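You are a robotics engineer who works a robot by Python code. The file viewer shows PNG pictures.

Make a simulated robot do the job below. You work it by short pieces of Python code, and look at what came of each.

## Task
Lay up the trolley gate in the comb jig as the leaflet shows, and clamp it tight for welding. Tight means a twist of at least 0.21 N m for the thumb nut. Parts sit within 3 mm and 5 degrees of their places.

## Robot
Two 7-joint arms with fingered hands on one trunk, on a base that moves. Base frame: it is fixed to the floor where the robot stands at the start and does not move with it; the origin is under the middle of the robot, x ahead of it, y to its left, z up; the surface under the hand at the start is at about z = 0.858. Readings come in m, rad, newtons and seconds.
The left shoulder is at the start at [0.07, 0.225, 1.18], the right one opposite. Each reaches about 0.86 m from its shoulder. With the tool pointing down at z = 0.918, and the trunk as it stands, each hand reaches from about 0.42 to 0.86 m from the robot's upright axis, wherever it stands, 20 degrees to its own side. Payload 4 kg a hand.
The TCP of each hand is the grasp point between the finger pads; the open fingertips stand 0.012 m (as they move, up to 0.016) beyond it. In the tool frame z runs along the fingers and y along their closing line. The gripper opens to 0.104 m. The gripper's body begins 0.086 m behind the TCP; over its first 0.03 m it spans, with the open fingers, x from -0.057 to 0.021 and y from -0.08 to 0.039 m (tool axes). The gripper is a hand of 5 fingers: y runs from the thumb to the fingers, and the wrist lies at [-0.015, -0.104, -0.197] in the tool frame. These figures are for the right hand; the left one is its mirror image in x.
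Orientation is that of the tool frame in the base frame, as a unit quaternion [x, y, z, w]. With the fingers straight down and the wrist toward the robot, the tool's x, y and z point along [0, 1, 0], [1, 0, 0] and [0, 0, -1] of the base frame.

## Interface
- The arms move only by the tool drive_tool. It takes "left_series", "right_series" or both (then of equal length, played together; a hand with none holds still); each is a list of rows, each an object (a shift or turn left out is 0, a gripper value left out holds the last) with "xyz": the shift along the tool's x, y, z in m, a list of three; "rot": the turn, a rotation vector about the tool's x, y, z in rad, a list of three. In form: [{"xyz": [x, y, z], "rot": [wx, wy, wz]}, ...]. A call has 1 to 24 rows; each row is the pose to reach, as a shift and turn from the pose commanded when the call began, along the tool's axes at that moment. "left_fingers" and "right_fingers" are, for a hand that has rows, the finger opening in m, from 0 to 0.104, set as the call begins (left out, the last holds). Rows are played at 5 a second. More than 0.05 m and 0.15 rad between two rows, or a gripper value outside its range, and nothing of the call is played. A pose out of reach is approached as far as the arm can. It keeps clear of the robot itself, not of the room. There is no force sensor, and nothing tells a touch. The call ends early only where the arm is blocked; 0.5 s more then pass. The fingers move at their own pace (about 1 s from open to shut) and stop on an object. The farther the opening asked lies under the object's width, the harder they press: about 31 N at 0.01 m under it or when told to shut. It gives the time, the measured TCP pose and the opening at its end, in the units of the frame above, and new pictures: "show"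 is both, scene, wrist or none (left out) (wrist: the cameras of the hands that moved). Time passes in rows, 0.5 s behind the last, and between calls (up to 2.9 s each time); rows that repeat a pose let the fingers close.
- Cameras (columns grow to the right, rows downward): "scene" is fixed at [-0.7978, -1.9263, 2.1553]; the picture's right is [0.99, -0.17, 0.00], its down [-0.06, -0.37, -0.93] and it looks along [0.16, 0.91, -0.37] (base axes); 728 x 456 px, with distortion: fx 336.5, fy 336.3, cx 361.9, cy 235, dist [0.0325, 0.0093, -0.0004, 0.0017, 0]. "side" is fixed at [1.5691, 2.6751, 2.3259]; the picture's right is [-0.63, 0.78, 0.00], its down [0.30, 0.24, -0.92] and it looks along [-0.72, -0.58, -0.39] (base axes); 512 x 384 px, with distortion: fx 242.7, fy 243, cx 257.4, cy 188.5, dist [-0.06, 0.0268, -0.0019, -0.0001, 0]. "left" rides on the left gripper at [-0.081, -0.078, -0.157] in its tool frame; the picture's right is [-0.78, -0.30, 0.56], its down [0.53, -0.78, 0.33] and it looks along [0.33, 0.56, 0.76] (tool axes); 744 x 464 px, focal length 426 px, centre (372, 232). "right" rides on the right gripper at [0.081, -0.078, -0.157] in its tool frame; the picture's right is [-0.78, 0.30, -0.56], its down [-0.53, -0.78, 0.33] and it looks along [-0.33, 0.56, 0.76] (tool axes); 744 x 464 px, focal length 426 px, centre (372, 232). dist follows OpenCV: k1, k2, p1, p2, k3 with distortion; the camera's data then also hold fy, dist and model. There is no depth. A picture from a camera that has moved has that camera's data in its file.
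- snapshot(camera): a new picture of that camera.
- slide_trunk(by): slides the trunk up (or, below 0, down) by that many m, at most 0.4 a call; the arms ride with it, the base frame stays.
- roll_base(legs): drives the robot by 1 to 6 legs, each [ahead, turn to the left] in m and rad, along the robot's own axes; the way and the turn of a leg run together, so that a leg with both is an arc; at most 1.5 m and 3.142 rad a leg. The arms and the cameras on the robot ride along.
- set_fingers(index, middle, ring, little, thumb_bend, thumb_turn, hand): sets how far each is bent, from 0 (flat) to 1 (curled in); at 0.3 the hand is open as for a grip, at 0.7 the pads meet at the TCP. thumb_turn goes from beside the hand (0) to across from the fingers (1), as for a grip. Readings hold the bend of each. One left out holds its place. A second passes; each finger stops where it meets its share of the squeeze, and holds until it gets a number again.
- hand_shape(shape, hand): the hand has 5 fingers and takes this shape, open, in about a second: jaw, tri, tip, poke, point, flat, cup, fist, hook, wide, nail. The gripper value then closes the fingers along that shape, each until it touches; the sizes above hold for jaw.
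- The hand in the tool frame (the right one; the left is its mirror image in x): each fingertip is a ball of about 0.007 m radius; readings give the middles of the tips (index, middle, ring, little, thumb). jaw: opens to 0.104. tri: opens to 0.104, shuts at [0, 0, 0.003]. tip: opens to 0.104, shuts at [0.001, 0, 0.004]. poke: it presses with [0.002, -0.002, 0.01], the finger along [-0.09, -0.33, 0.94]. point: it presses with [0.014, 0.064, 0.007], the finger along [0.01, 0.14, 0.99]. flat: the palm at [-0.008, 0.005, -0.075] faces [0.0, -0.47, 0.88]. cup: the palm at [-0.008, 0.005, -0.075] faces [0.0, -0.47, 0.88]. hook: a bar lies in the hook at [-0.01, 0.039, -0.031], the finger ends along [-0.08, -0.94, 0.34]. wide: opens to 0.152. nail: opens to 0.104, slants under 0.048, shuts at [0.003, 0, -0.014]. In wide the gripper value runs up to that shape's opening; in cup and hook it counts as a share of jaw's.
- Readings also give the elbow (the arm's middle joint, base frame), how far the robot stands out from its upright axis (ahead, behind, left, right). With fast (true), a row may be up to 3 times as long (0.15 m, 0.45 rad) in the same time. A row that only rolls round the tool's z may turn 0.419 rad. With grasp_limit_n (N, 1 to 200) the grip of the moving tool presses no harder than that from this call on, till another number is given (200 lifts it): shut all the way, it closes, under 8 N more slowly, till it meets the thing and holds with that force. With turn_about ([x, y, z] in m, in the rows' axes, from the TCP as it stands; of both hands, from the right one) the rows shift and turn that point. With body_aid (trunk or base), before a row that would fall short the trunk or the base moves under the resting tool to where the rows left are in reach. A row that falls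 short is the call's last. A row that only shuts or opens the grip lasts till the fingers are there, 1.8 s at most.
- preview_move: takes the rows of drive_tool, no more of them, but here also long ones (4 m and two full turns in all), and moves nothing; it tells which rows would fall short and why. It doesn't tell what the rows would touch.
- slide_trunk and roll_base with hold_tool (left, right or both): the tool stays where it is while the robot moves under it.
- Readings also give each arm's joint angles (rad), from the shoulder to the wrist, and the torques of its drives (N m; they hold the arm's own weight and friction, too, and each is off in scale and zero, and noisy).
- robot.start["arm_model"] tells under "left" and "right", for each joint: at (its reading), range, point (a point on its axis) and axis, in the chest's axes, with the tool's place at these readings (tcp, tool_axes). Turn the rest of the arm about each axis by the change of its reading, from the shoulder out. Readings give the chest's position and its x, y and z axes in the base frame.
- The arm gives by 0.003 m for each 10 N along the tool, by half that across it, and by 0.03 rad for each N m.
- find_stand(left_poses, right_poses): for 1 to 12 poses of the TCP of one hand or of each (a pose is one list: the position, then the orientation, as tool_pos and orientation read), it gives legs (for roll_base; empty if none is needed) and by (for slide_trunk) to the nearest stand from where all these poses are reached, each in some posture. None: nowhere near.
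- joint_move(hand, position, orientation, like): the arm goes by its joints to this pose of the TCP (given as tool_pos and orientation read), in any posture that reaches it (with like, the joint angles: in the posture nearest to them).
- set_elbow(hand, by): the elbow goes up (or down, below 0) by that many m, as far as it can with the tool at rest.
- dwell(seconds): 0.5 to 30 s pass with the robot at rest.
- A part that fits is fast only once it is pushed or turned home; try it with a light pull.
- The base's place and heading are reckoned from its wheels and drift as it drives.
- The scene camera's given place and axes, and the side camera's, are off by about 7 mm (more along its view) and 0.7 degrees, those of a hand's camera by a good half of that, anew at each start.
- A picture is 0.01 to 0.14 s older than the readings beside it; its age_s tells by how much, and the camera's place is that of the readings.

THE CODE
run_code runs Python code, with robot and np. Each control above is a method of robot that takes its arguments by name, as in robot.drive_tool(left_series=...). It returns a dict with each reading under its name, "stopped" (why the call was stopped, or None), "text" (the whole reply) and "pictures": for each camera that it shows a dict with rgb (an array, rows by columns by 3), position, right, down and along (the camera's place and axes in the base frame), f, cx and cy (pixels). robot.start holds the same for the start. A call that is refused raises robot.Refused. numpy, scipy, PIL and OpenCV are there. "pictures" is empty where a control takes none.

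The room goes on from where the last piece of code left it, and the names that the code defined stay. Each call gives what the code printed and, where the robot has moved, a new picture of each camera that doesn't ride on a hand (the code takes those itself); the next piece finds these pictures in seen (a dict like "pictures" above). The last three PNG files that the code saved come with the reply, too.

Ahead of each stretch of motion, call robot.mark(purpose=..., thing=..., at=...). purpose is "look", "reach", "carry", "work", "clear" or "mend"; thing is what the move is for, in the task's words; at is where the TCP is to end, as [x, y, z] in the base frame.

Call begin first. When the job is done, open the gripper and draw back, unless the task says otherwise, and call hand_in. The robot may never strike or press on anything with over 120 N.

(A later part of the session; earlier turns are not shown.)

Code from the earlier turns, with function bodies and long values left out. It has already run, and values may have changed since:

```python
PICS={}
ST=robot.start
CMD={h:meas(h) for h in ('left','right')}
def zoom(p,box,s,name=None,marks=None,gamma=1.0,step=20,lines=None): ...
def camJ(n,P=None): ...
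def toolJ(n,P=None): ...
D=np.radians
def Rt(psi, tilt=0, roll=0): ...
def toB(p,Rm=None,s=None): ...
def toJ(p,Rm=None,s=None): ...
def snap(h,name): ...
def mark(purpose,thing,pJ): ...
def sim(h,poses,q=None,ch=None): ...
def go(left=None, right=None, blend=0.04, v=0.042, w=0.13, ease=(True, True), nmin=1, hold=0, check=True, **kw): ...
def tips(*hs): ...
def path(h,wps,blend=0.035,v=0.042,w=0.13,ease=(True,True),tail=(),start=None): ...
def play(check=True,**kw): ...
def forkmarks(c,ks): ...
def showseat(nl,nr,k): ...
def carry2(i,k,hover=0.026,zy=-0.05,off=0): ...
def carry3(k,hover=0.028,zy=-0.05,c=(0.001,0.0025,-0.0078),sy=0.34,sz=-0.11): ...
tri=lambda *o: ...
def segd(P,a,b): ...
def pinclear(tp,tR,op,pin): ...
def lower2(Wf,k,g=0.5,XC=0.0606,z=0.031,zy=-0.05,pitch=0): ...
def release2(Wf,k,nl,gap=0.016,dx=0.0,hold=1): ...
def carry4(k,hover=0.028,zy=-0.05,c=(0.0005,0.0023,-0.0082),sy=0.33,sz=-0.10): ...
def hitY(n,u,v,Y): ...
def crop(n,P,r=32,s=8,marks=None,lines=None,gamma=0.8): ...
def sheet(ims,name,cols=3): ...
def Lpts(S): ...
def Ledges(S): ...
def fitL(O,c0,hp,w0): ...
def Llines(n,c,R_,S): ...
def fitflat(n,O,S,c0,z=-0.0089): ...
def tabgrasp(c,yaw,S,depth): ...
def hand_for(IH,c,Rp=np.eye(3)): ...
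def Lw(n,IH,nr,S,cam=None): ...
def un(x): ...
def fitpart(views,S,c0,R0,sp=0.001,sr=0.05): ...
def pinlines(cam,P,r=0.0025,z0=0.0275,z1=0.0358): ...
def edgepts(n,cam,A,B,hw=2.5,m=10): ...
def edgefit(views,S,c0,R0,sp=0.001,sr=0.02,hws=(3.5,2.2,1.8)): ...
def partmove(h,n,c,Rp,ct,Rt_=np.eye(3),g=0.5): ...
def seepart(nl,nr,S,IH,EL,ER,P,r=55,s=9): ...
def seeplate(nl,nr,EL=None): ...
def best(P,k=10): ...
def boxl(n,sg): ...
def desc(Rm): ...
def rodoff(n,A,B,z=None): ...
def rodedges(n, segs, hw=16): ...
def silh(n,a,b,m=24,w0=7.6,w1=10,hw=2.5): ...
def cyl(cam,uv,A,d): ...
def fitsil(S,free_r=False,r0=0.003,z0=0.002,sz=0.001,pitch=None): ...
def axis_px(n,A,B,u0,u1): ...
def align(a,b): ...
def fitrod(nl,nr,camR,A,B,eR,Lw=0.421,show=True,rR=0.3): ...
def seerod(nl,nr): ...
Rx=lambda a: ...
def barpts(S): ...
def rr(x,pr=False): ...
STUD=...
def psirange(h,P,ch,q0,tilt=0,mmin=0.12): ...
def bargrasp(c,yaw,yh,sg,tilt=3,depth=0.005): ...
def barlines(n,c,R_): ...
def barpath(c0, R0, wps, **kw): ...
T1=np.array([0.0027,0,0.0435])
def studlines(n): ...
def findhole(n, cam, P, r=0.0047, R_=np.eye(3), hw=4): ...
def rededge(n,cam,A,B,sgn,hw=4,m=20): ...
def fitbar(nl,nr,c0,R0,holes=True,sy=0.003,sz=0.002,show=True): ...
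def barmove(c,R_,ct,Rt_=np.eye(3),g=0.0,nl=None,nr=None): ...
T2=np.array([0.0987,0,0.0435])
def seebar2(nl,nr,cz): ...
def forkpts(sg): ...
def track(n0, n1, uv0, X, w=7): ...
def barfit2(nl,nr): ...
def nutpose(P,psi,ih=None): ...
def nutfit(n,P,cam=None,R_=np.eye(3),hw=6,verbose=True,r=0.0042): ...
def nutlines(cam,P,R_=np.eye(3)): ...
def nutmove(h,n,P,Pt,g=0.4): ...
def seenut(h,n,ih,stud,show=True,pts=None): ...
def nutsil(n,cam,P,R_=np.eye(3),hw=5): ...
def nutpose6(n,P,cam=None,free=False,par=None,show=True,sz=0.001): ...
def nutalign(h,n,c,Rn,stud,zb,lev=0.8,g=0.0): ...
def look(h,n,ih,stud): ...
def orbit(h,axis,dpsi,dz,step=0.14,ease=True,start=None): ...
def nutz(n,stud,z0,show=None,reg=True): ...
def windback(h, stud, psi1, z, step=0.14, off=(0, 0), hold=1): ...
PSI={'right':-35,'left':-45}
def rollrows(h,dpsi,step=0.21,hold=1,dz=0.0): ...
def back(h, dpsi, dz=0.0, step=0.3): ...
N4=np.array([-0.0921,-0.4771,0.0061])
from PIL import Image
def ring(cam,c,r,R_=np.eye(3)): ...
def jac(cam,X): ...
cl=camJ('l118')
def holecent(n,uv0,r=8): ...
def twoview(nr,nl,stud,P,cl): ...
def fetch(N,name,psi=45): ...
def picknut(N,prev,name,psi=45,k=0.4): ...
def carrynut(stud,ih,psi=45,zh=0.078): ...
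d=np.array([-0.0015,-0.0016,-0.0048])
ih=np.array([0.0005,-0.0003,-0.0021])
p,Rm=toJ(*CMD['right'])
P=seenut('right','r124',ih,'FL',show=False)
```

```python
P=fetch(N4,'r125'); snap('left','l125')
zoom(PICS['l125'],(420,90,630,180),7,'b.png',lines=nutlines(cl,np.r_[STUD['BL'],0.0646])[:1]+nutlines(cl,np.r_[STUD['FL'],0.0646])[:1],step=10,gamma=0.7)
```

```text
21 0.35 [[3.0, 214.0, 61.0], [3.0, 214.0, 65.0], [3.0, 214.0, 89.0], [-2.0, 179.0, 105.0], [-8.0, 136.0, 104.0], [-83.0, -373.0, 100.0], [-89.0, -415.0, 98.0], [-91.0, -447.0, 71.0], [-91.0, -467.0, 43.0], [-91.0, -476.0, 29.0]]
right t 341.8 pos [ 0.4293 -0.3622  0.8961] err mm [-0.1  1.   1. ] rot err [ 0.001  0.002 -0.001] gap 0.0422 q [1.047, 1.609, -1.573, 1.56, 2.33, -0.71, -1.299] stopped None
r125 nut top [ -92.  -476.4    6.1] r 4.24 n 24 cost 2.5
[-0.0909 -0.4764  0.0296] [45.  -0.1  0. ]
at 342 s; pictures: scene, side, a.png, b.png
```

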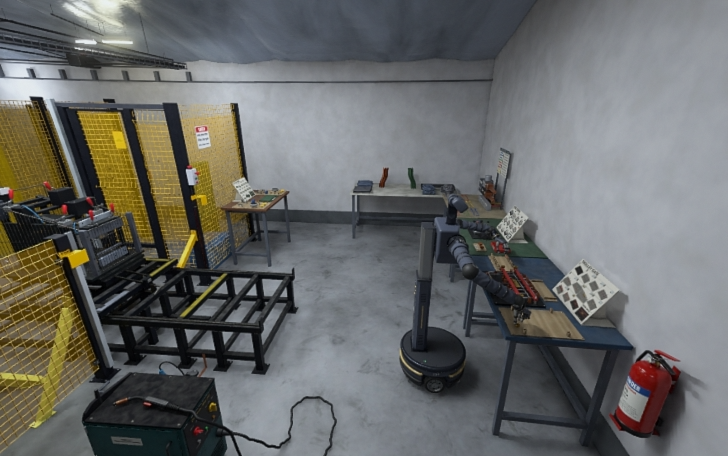

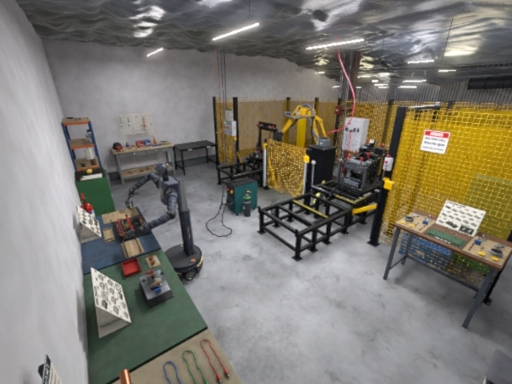

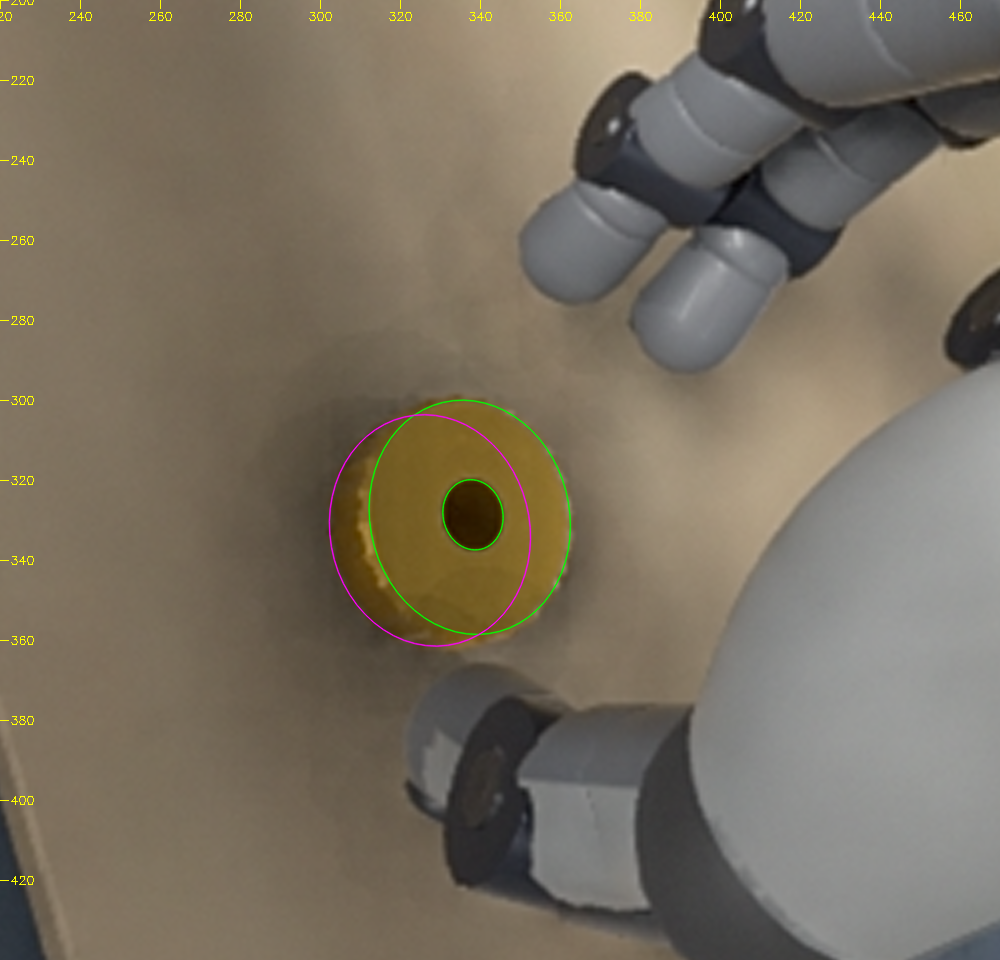

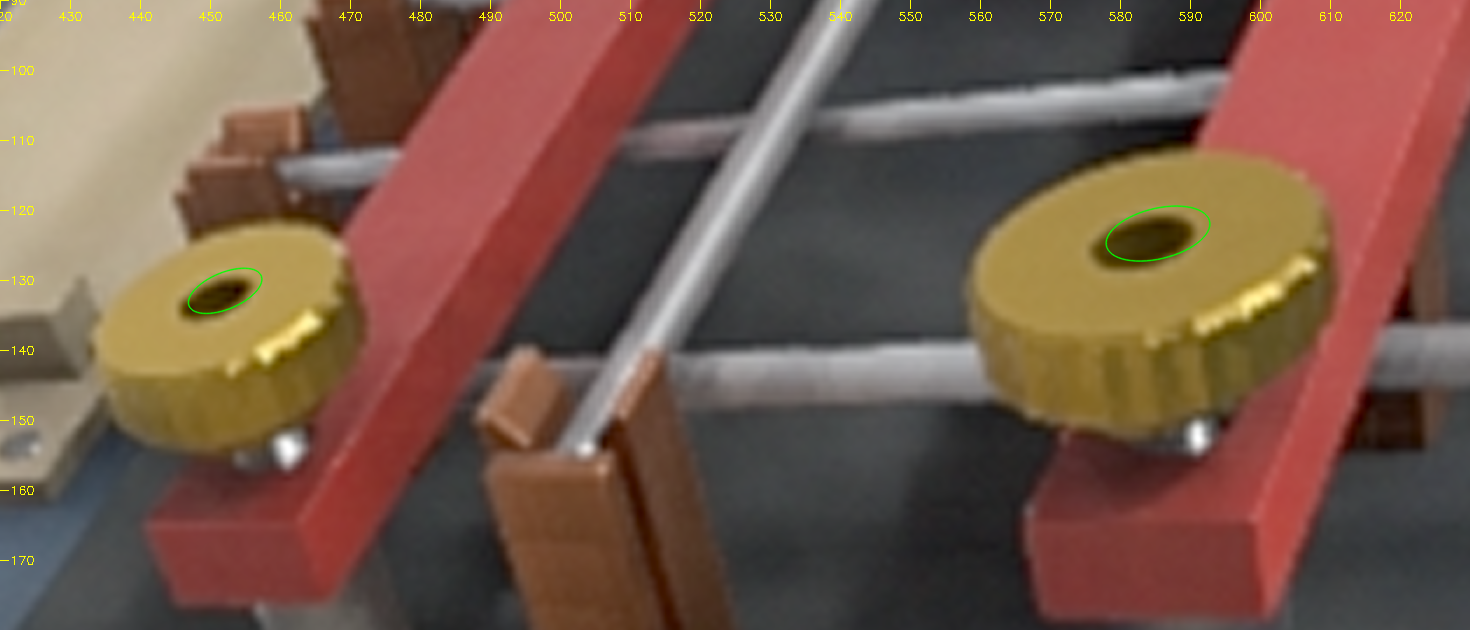

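```python
N4=P; ih=picknut(N4,'r125','r126')
# plan: right to BR at psi 115, left to above BL
for psi in (105,115,120):
    H,RH=nutpose(np.r_[STUD['BR'],0.078],psi,ih); p,Rm=toJ(*CMD['right']); u=(H-p)[:2]; u/=np.linalg.norm(u)
    rows=path('right',[(np.r_[p[:2]+0.01*u,0.105],Rm),(np.r_[H[:2]-0.04*u,0.102],RH),(H,RH)],blend=0.04,v=0.043,w=0.14)
    m,q=sim('right',rows); s=[toB(np.r_[STUD['BR'],0.061],Rt(x)) for x in np.arange(psi,-81,-10)]
    print(psi,len(rows),m.min(),sim('right',s,q=q)[0])
for psi in (75,85,90):
    H=np.r_[STUD['BL'],0.086]
    rows=path('left',[(H+[0,0.03,0.015],Rt(psi-15)),(H,Rt(psi))],blend=0.04,v=0.043,w=0.14)
    m,q=sim('left',rows); s=[toB(np.r_[STUD['BL'],0.061],Rt(x)) for x in np.arange(psi,-131,-10)]
    print(psi,len(rows),m,sim('left',s,q=q)[0])
```

```text
right t 342.9 pos [ 0.4306 -0.3623  0.8717] err mm [0.9 0.6 1.3] rot err [-0.002  0.004 -0.001] gap 0.0422 q [1.012, 1.567, -1.599, 1.522, 2.382, -0.665, -1.363] stopped None
right t 344.2 pos [ 0.4308 -0.3622  0.8722] err mm [1.1 0.7 1.8] rot err [-0.002  0.004 -0.001] gap 0.0228 q [1.012, 1.569, -1.599, 1.524, 2.381, -0.665, -1.363] stopped None
r126 nut top [ -93.2 -476.8    6.1] r 4.29 n 24 cost 1.2
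in hand [ 0.8 -2.8  0.1]
right 0.0228 [[9.1, 17.3, 3.4], [-8.8, 15.8, 4.6], [-0.2, -23.7, 2.7]] [0.62, 0.63, 0.95, 0.96, 0.59, 1.0]
105 12 0.45 [0.47 0.59 0.7  0.82 0.93 1.03 1.04 0.96 0.9  0.85 0.82 0.81 0.68 0.56 0.44 0.33 0.24 0.16 0.09]
115 13 0.34 [0.36 0.47 0.59 0.71 0.82 0.93 1.03 1.04 0.96 0.9  0.85 0.82 0.81 0.69 0.56 0.44 0.33 0.24 0.16 0.09]
120 14 0.29 [0.31 0.42 0.53 0.65 0.77 0.88 0.98 1.07 1.   0.93 0.88 0.84 0.81 0.75 0.62 0.5  0.39 0.28 0.2  0.12 0.07]
75 17 [0.57 0.7  0.9  0.88 0.8  0.74 0.69 0.67 0.67 0.66 0.51 0.38 0.27 0.18 0.13 0.1  0.11] [0.17 0.26 0.35 0.45 0.55 0.66 0.77 0.87 0.87 0.9  0.94 1.   1.07 1.11 1.01 0.9  0.76 0.62 0.49 0.33 0.09]
85 18 [0.56 0.69 0.88 0.88 0.8  0.73 0.69 0.66 0.66 0.68 0.52 0.39 0.27 0.18 0.11 0.07 0.06 0.07] [0.14 0.22 0.3  0.39 0.47 0.57 0.68 0.79 0.87 0.87 0.9  0.94 1.   1.07 1.11 1.01 0.9  0.76 0.62 0.49 0.33 0.09]
90 19 [0.56 0.69 0.86 0.89 0.81 0.74 0.69 0.66 0.65 0.66 0.57 0.43 0.31 0.21 0.13 0.08 0.05 0.04 0.06] [ 0.13  0.2   0.28  0.36  0.44  0.53  0.63  0.74  0.85  0.87  0.88  0.92  0.97  1.03  1.11  1.06  0.96  0.83  0.69  0.56  0.42  0.23 -0.13]
at 344 s; pictures: scene, side, a.png
```

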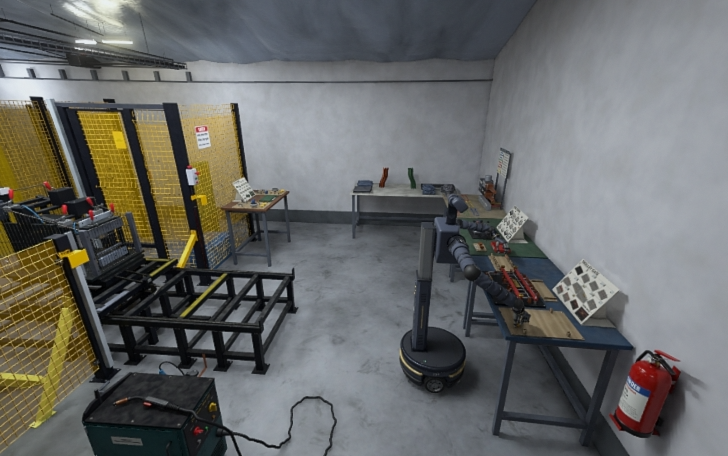

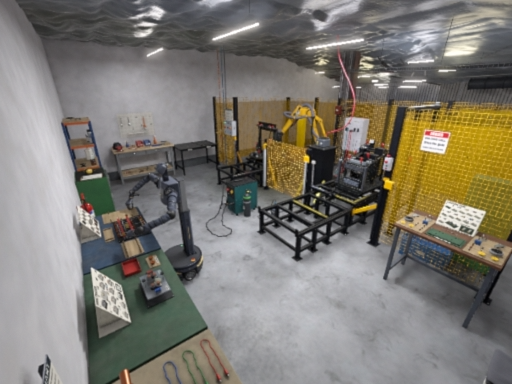

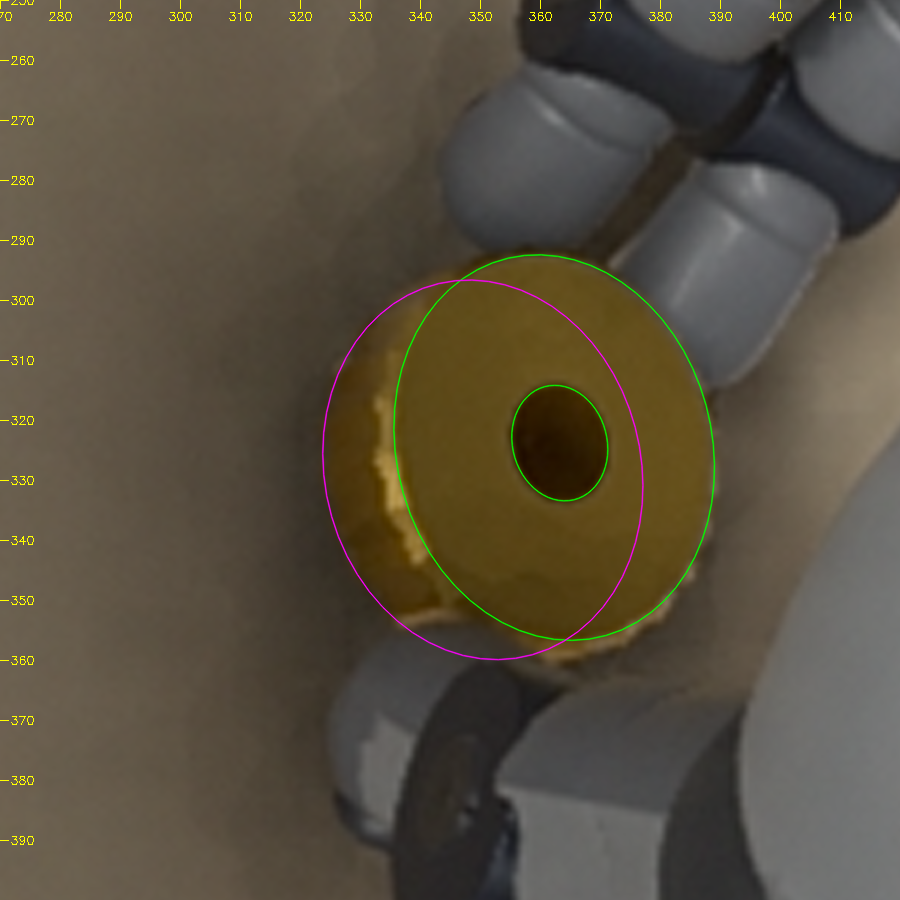

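```python
ih=np.array([0.0008,-0.001,0.0])
H,RH=nutpose(np.r_[STUD['BR'],0.0785],120,ih); p,Rm=toJ(*CMD['right']); u=(H-p)[:2]; u/=np.linalg.norm(u)
s0=toB(p+[0,0,0.008],Rm)
rr=[s0]+path('right',[(np.r_[p[:2]+0.01*u,0.105],Rm),(np.r_[H[:2]-0.04*u,0.102],Rt(112)),(H,RH)],blend=0.04,v=0.040,w=0.12,start=s0)
HL=np.r_[STUD['BL'],0.084]
rl=path('left',[(HL+[0,0.03,0.017],Rt(55)),(HL,Rt(70))],blend=0.04,v=0.043,w=0.135)
print(len(rr),len(rl))
for q in rr: print((toJ(*q)[0]*1000).round(0),end=' ')
print()
for q in rl: print((toJ(*q)[0]*1000).round(0),desc(toJ(*q)[1]).round(0),end=' ')
mark('carry','thumb nut',np.r_[STUD['BR'],0.064])
r=play(left=rl,right=rr); PSI['right']=120; PSI['left']=70
P=seenut('right','r127',ih,'BR'); tips('right')
snap('left','l126'); PL=nutfit('l126',np.r_[STUD['BL'],0.0642]); tp,tR=toolJ('l126'); print(tp,desc(tR))
zoom(PICS['l126'],(324,250,474,400),6,'b.png',lines=nutlines(camJ('l126'),PL)[:1]+barlines('l126',T2,np.eye(3)),step=10,gamma=0.7)
Image.fromarray(PICS['r127']['rgb']).resize((1488,928),Image.LANCZOS).save('c.png')
```

```text
16 17
[ -91. -476.   12.] [ -90. -474.   32.] [ -88. -471.   69.] [ -78. -458.  101.] [ -62. -436.  105.] [ -47. -415.  104.] [ -31. -394.  104.] [ -16. -372.  104.] [  -1. -351.  103.] [  15. -330.  103.] [  30. -309.  103.] [  45. -288.  103.] [  61. -266.  102.] [  77. -244.   98.] [  91. -224.   86.] [  99. -214.   79.] 
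[ 42. 394.  95.] [-41.  19. -14.] [ 47. 383.  96.] [-34.  17. -15.] [ 51. 371.  96.] [-26.  15. -15.] [ 55. 360.  97.] [-19.  13. -15.] [ 59. 349.  97.] [-12.  11. -14.] [ 64. 338.  97.] [ -5.   9. -13.] [ 68. 326.  98.] [  2.   7. -12.] [ 72. 315.  98.] [ 10.   6. -11.] [ 76. 304.  99.] [ 17.   4. -10.] [ 81. 293.  99.] [24.  3. -8.] [ 85. 282. 100.] [31.  2. -6.] [ 89. 270. 100.] [39.  1. -4.] [ 93. 259. 100.] [46.  0. -2.] [ 97. 247. 100.] [53.  0. -1.] [ 99. 233.  94.] [61.  0. -0.] [ 99. 221.  87.] [67.  0.  0.] [ 99. 215.  84.] [70.  0.  0.] left t 348.4 pos [0.7906 0.2565 0.9531] err mm [-1.   0.6  2.6] rot err [-0.001  0.003  0.003] gap 0.0414 q [1.213, 0.367, -1.328, 1.346, 0.649, -1.916, 2.018] stopped None
right t 348.4 pos [ 0.6792 -0.1579  0.944 ] err mm [-1.8  0.8 -1. ] rot err [-0.002 -0.     0.002] gap 0.0214 q [1.346, 0.501, -1.452, 0.663, 2.046, -1.648, -1.927] stopped None
r127 corr [-0.1  0.6 -0.1 -0.   0.  -0.1] lines [(16, -0.4), (12, 0.0), (13, -0.6), (8, -0.1), (10, -0.0), (9, -0.5), (10, 0.3), (9, 0.1)] pts []
r127 nut top [  97.  -216.    77.7] r 4.34 n 24 cost 3.5
off stud [-1.7 -0.8  5.2] in hand [ 0.8 -1.7  0. ]
right 0.0214 [[8.9, 16.3, 3.8], [-8.8, 16.6, 2.8], [0.4, -21.2, 3.4]] [0.64, 0.64, 1.0, 1.0, 0.6, 1.0]
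l126 nut top [ 99.2 214.7  64.2] r 4.24 n 24 cost 2.5
[0.098  0.2159 0.0857] [70.2 -0.1  0. ]
at 348 s; pictures: scene, side, a.png, b.png, c.png
```

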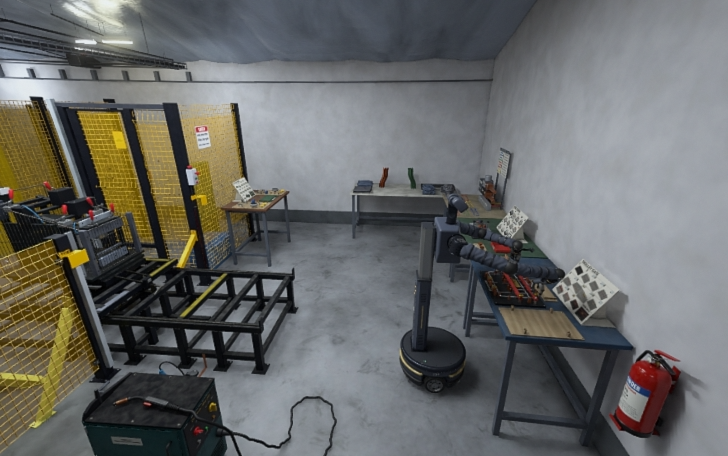

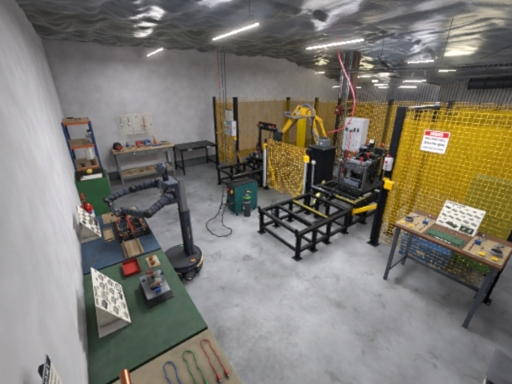

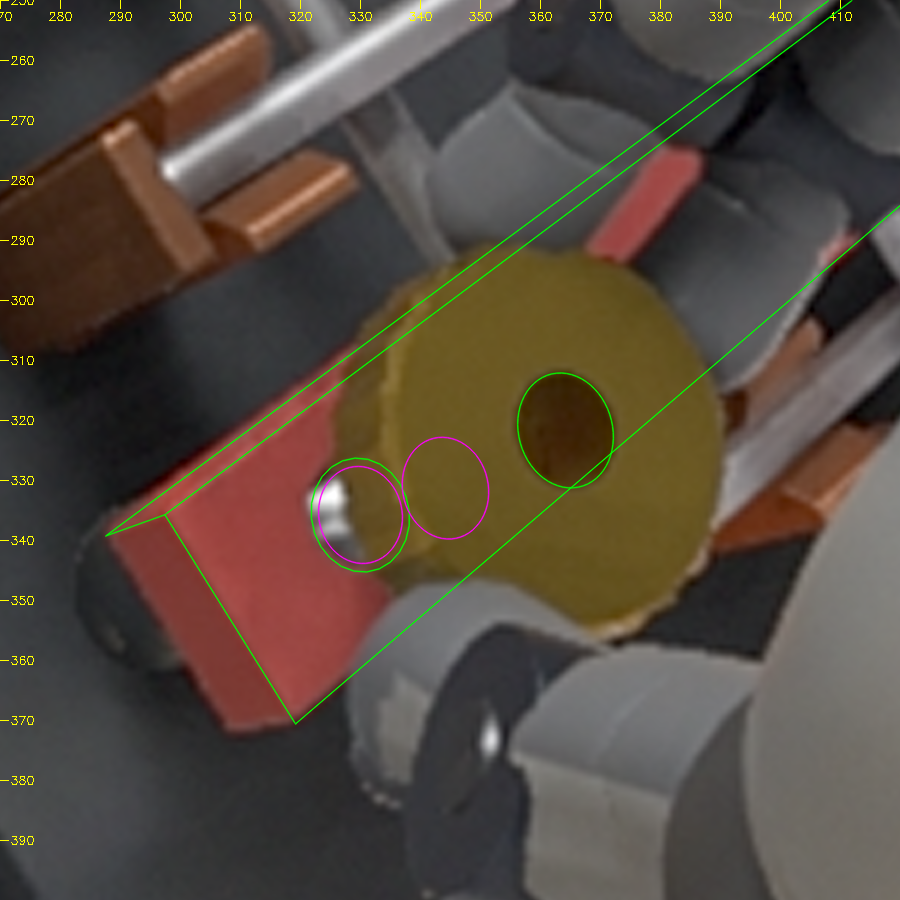

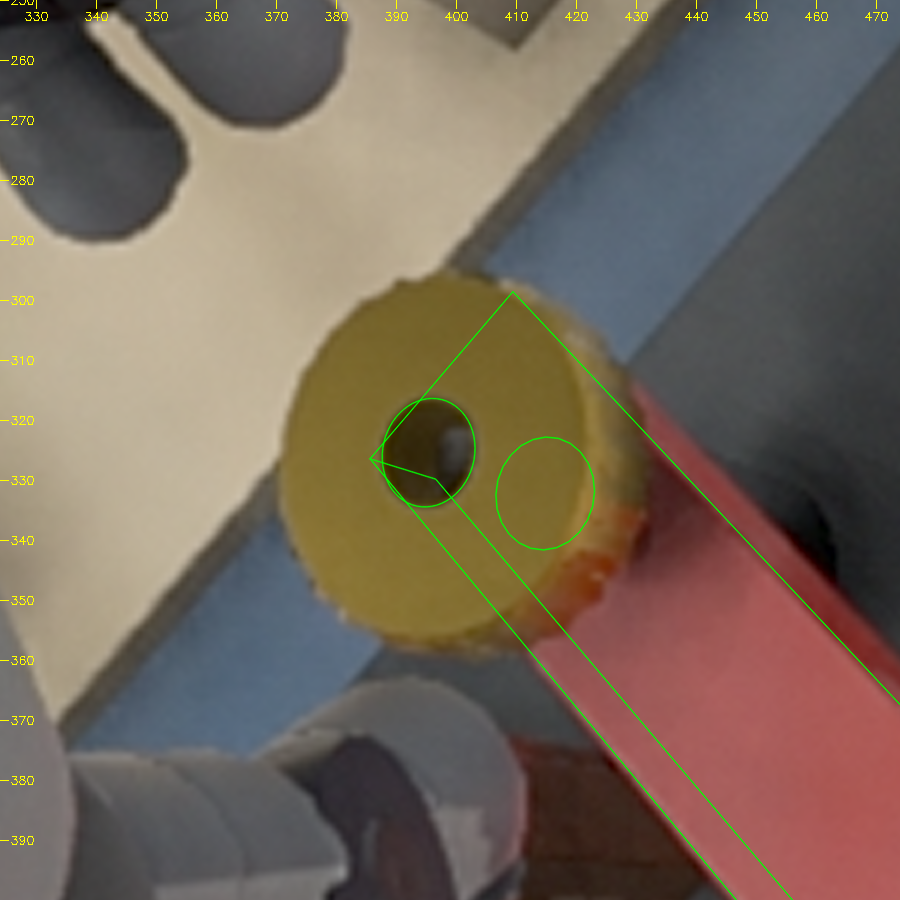

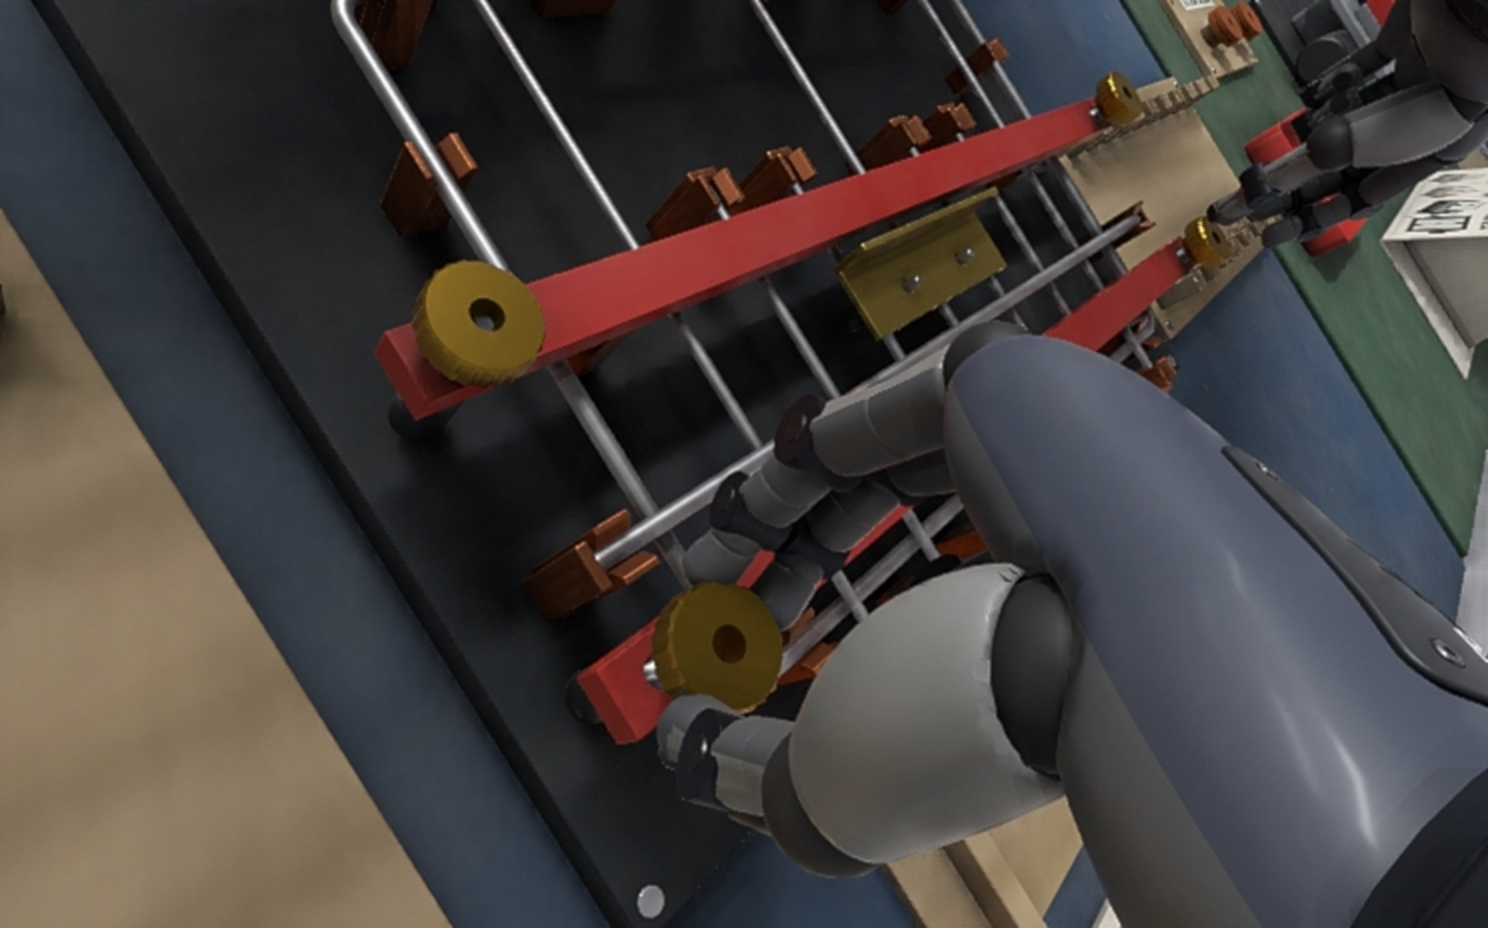

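```python
p,Rm=toJ(*CMD['right']); d=np.array([0.0016,0.0007,-0.0034])
r=go(right=[(p+d,Rm)],left=[(np.r_[STUD['BL'],0.0617],Rt(70))],v=0.010,nmin=3)
ih=np.array([0.0008,-0.0017,-0.0003])
P=seenut('right','r128',ih,'BR')
snap('left','l127'); PL=nutfit('l127',np.r_[STUD['BL'],0.0642]); tp,tR=toolJ('l127'); print(tp,desc(tR),tR.T@(PL-tp)*1000)
zoom(PICS['l127'],(324,250,474,400),6,'b.png',lines=nutlines(camJ('l127'),PL)[:1]+barlines('l127',T2,np.eye(3)),step=10,gamma=0.7)
```

```text
left t 349.6 pos [0.7926 0.2549 0.9327] err mm [ 1.  -1.   4.5] rot err [-0.001  0.003  0.003] gap 0.0414 q [1.199, 0.358, -1.365, 1.312, 0.651, -1.869, 2.037] stopped None
right t 349.6 pos [ 0.6836 -0.1591  0.9423] err mm [ 0.9 -0.7  0.7] rot err [-0.002 -0.     0.002] gap 0.0213 q [1.358, 0.475, -1.492, 0.613, 2.075, -1.646, -1.953] stopped None
r128 corr [-0.6  0.9  0.   0.3  0.3 -0.2] lines [(14, -0.6), (10, -0.0), (12, -0.6), (8, 0.1), (11, 0.2), (9, -0.5), (13, 0.2), (10, 0.2)] pts []
r128 nut top [ 101.5 -214.6   75.3] r 4.33 n 22 cost 6.9
off stud [2.8 0.6 2.8] in hand [ 0.9 -1.9 -0.3]
l127 nut top [ 98.4 215.1  64.2] r 4.28 n 24 cost 2.2
[0.0988 0.2148 0.0659] [70.1 -0.1  0. ] [0.4285 0.2008 1.6953]
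at 350 s; pictures: scene, side, a.png, b.png
```

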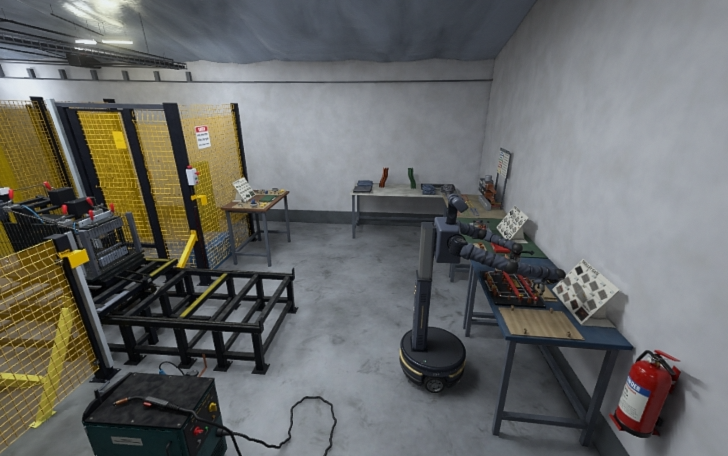

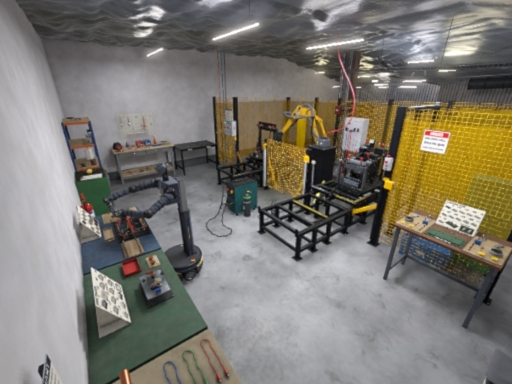

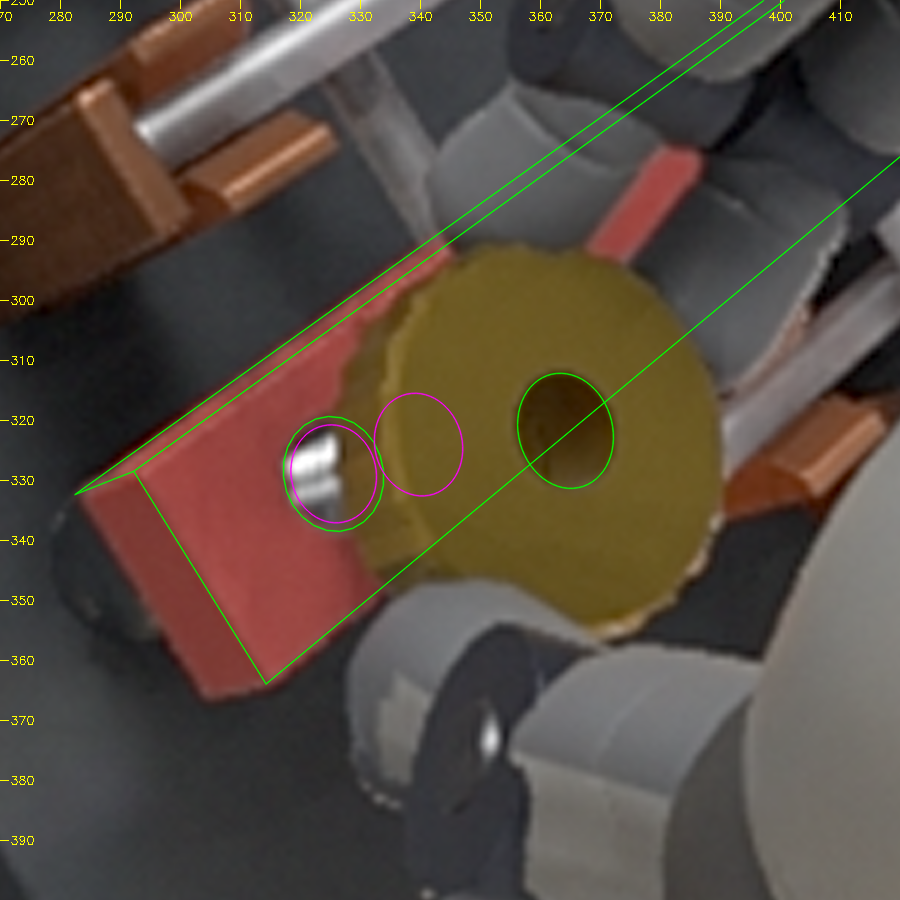

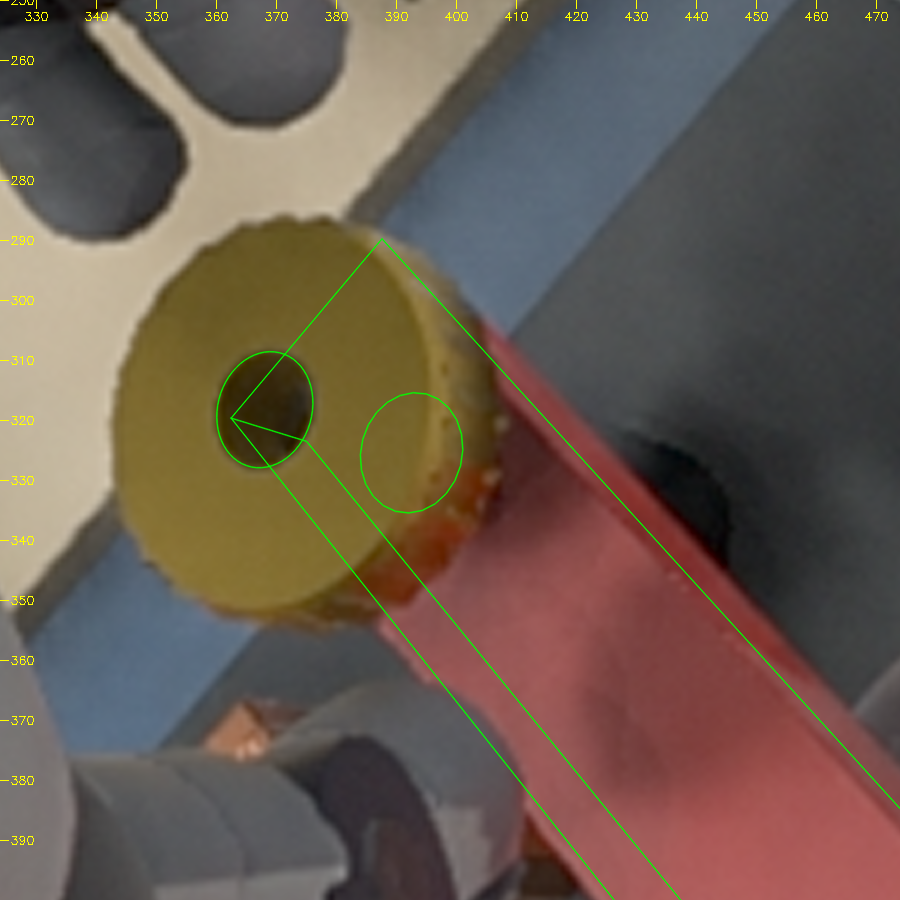

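```python
p,Rm=toJ(*CMD['right']); d=np.array([-0.0022,-0.0006,-0.0008])
r=go(right=[(p+d,Rm)],left=[(np.r_[STUD['BL'],0.0602],Rt(70))],v=0.010,nmin=2)
P=seenut('right','r129',ih,'BR')
snap('left','l128'); PL=nutfit('l128',np.r_[STUD['BL'],0.0642]); tp,tR=toolJ('l128'); print(tp,desc(tR),tR.T@(PL-tp)*1000)
zoom(PICS['l128'],(324,250,474,400),6,'b.png',lines=nutlines(camJ('l128'),PL)[:1]+barlines('l128',T2,np.eye(3)),step=10,gamma=0.7)
```

```text
left t 350.3 pos [0.7911 0.2556 0.9296] err mm [-0.5 -0.3  2.9] rot err [-0.001  0.003  0.003] gap 0.0414 q [1.194, 0.358, -1.367, 1.312, 0.649, -1.866, 2.039] stopped None
right t 350.3 pos [ 0.6799 -0.1587  0.9415] err mm [-0.6 -0.2  0.7] rot err [-0.002 -0.     0.002] gap 0.0213 q [1.354, 0.49, -1.491, 0.646, 2.075, -1.637, -1.939] stopped None
r129 corr [-0.3  1.  -0.4 -0.2 -0.4  0.3] lines [(15, -0.6), (13, -0.2), (13, -0.7), (8, -0.0), (13, 0.3), (9, -0.7), (13, 0.3), (10, 0.2)] pts []
r129 nut top [  98.  -214.7   74.9] r 4.33 n 24 cost 5.7
off stud [-0.7  0.5  2.4] in hand [ 0.9 -1.9 -0.3]
l128 nut top [ 98.9 215.2  64.2] r 4.25 n 24 cost 1.4
[0.0984 0.215  0.0629] [70.1 -0.1  0. ] [-0.3421  0.3713 -1.3331]
at 350 s; pictures: scene, side, a.png, b.png
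```

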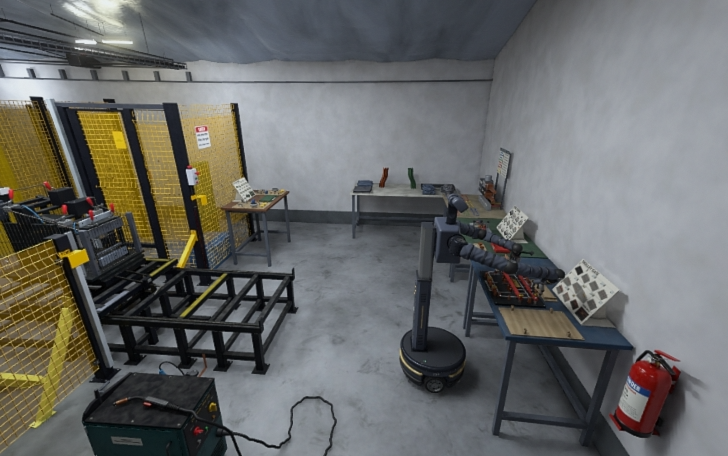

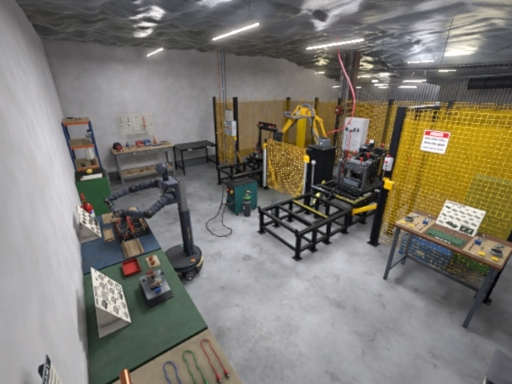

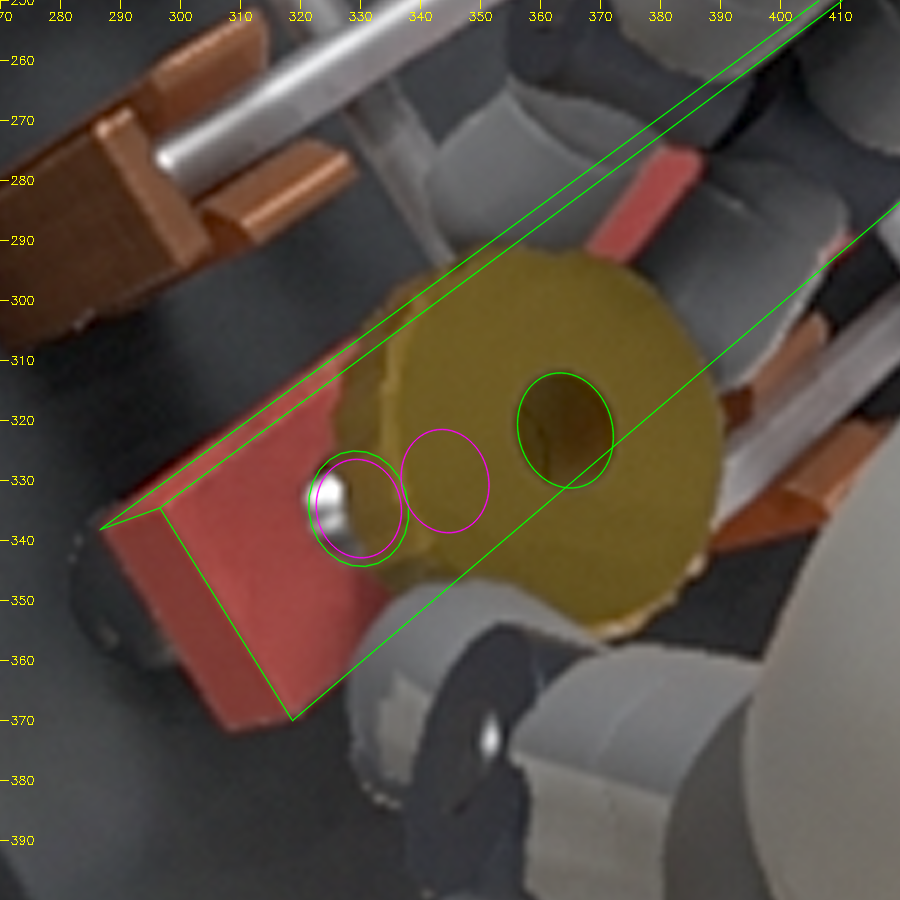

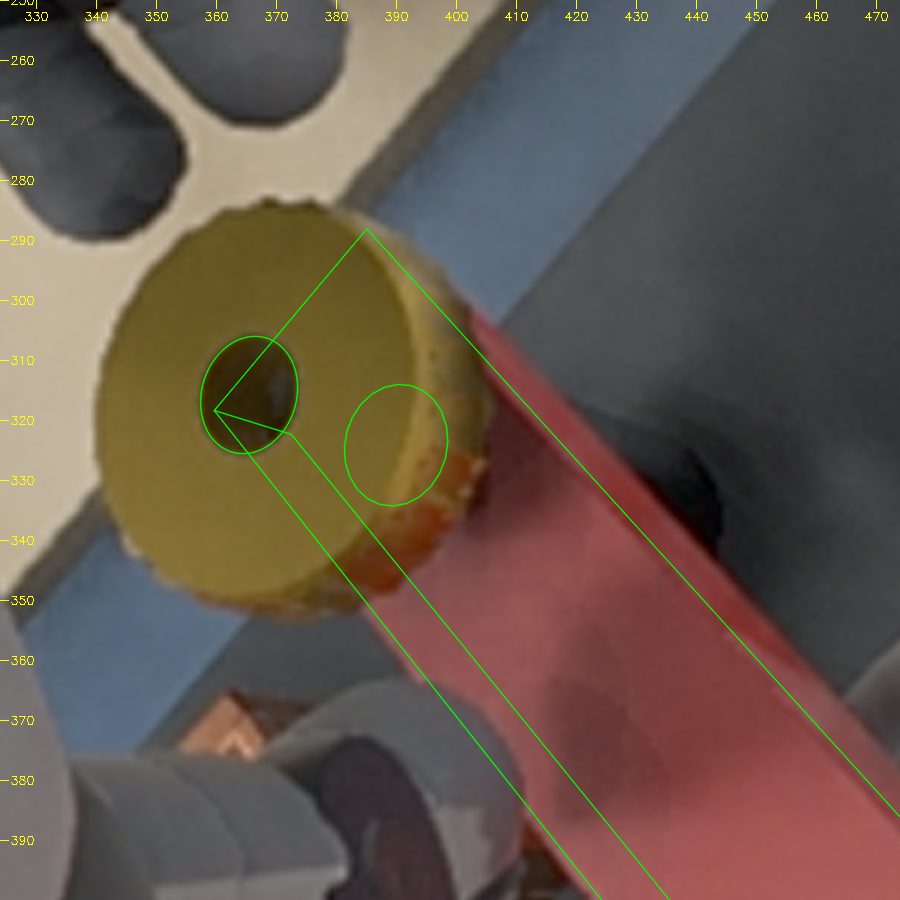

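```python
p,Rm=toJ(*CMD['right'])
r=play(right=[toB(p+[0.0003,-0.0003,-z],Rm) for z in (0.0015,0.004,0.007,0.0102)])
P=seenut('right','r130',ih,'BR'); tips('right'); print(toJ(*CMD['right'])[0],toolJ('r130')[0])
```

```text
right t 351.5 pos [ 0.6812 -0.1583  0.931 ] err mm [0.5 0.5 0.4] rot err [-0.002 -0.     0.002] gap 0.0212 q [1.339, 0.475, -1.487, 0.613, 2.068, -1.634, -1.963] stopped None
r130 corr [-0.2  1.  -0.3 -0.2 -0.  -0.3] lines [(12, -0.3), (10, -0.0), (12, -0.8), (6, -0.0), (9, 0.3), (8, -0.5), (11, 0.1)] pts []
r130 nut top [  98.9 -214.4   64.3] r 4.29 n 24 cost 6.7
off stud [ 0.2  0.8 -8.2] in hand [ 0.7 -1.9 -0.3]
right 0.0212 [[9.7, 15.1, 2.9], [-8.2, 16.2, 2.8], [-0.8, -20.9, 2.5]] [0.64, 0.64, 1.0, 1.0, 0.62, 1.0]
[ 0.0986 -0.2141  0.0641] [ 0.0986 -0.2125  0.064 ]
at 351 s; pictures: scene, side, a.png
```

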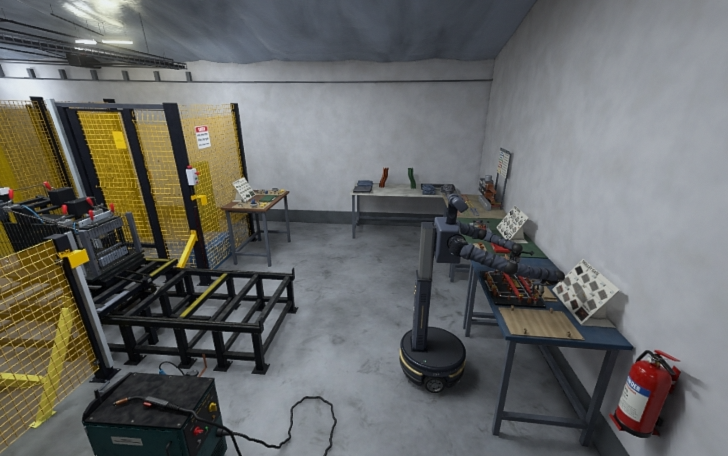

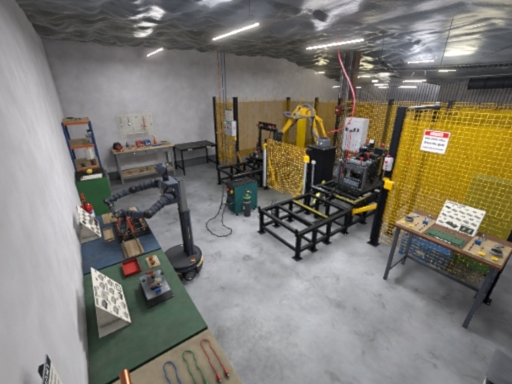

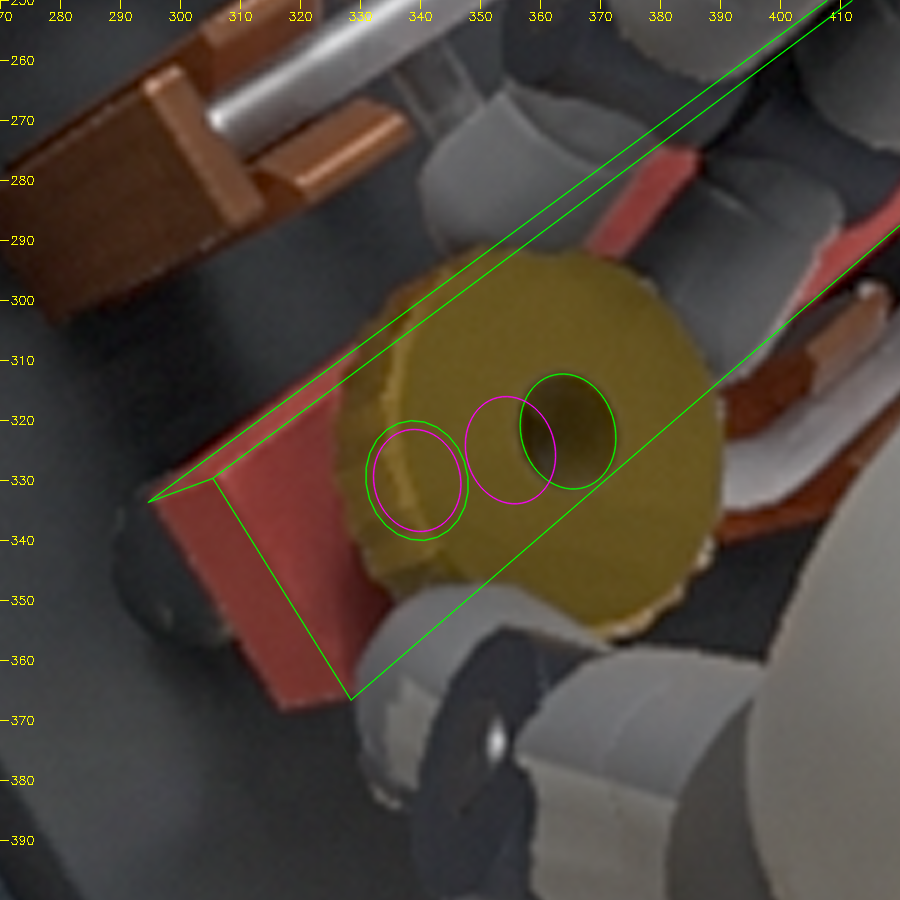

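```python
def twist(h,stud,z,dpsi,step=0.25):
    A=np.r_[STUD[stud],z]; psi=PSI[h]; n=int(np.ceil(abs(D(dpsi))/step)); w=np.ones(n+1); w[0]=w[-1]=0.5; fs=np.cumsum(w)/w.sum()
    return [toB(A,Rt(psi))]+[toB(A,Rt(psi+dpsi*f)) for f in fs]
def both(studs,zs,dpsi,f,step=0.25,lim=None,quiet=False):
    ser={h:twist(h,studs[h],zs[h],dpsi,step) for h in studs}
    kw={('lf' if h=='left' else 'rf'):f for h in studs}
    if lim: kw['grasp_limit_n']=lim
    r=play(**ser,**kw)
    for h in studs: PSI[h]+=dpsi
    return r
IDX={'left':129,'right':131}
def shot(h):
    n=h[0]+str(IDX[h]); IDX[h]+=1; snap(h,n); return n
def state(studs,z0,show=True):
    ims=[]; out={}
    for h,s in studs.items():
        n=shot(h); Q=nutz(n,s,z0[h]); out[h]=Q[2]; b=(290,260,410,380) if h=='right' else (315,260,435,380)
        ims.append(zoom(PICS[n],b,7,None,lines=barlines(n,T1 if s[0]=='F' else T2,np.eye(3))[:1],step=10,gamma=0.6)); tips(h); print('   tq',ST[h+'_joint torques'])
    if show: sheet(ims,'a.png',2)
    return out
REAR={'left':'BL','right':'BR'}
mark('work','thumb nut',np.r_[STUD['BR'],0.0632])
r=both(REAR,{'left':0.0608,'right':0.0632},-180,0.0,lim=15)
Z=state(REAR,{'left':0.0635,'right':0.0635})
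```

```text
right hand would fall short: row 15 (row 15: joint 4 at its end (1 is at the shoulder); short by 0.002 m and 2.775 rad; another posture of the arm reaches the last pose; with body_aid the robot looks for a place from which the rows are in reach)
left fingertips at the last pose, as now bent (base frame): [[0.769, 0.238, 0.925], [0.783, 0.229, 0.925], [0.817, 0.248, 0.985], [0.826, 0.243, 0.991], [0.809, 0.28, 0.926]]
right fingertips at the last pose, as now bent (base frame): [[0.695, -0.171, 0.927], [0.678, -0.177, 0.927], [0.656, -0.161, 0.995], [0.644, -0.164, 1.001], [0.675, -0.139, 0.927]]
Traceback (most recent call last):
  File "code266", line 23, in <module>
    r=both(REAR,{'left':0.0608,'right':0.0632},-180,0.0,lim=15)
  File "code266", line 8, in both
    r=play(**ser,**kw)
  File "code102", line 10, in play
    if not t.startswith('every row is in reach'): print(t); raise RuntimeError('preview')
                                                            ^^^^^^^^^^^^^^^^^^^^^^^^^^^^^
RuntimeError: preview
at 351 s; pictures: scene, side
```

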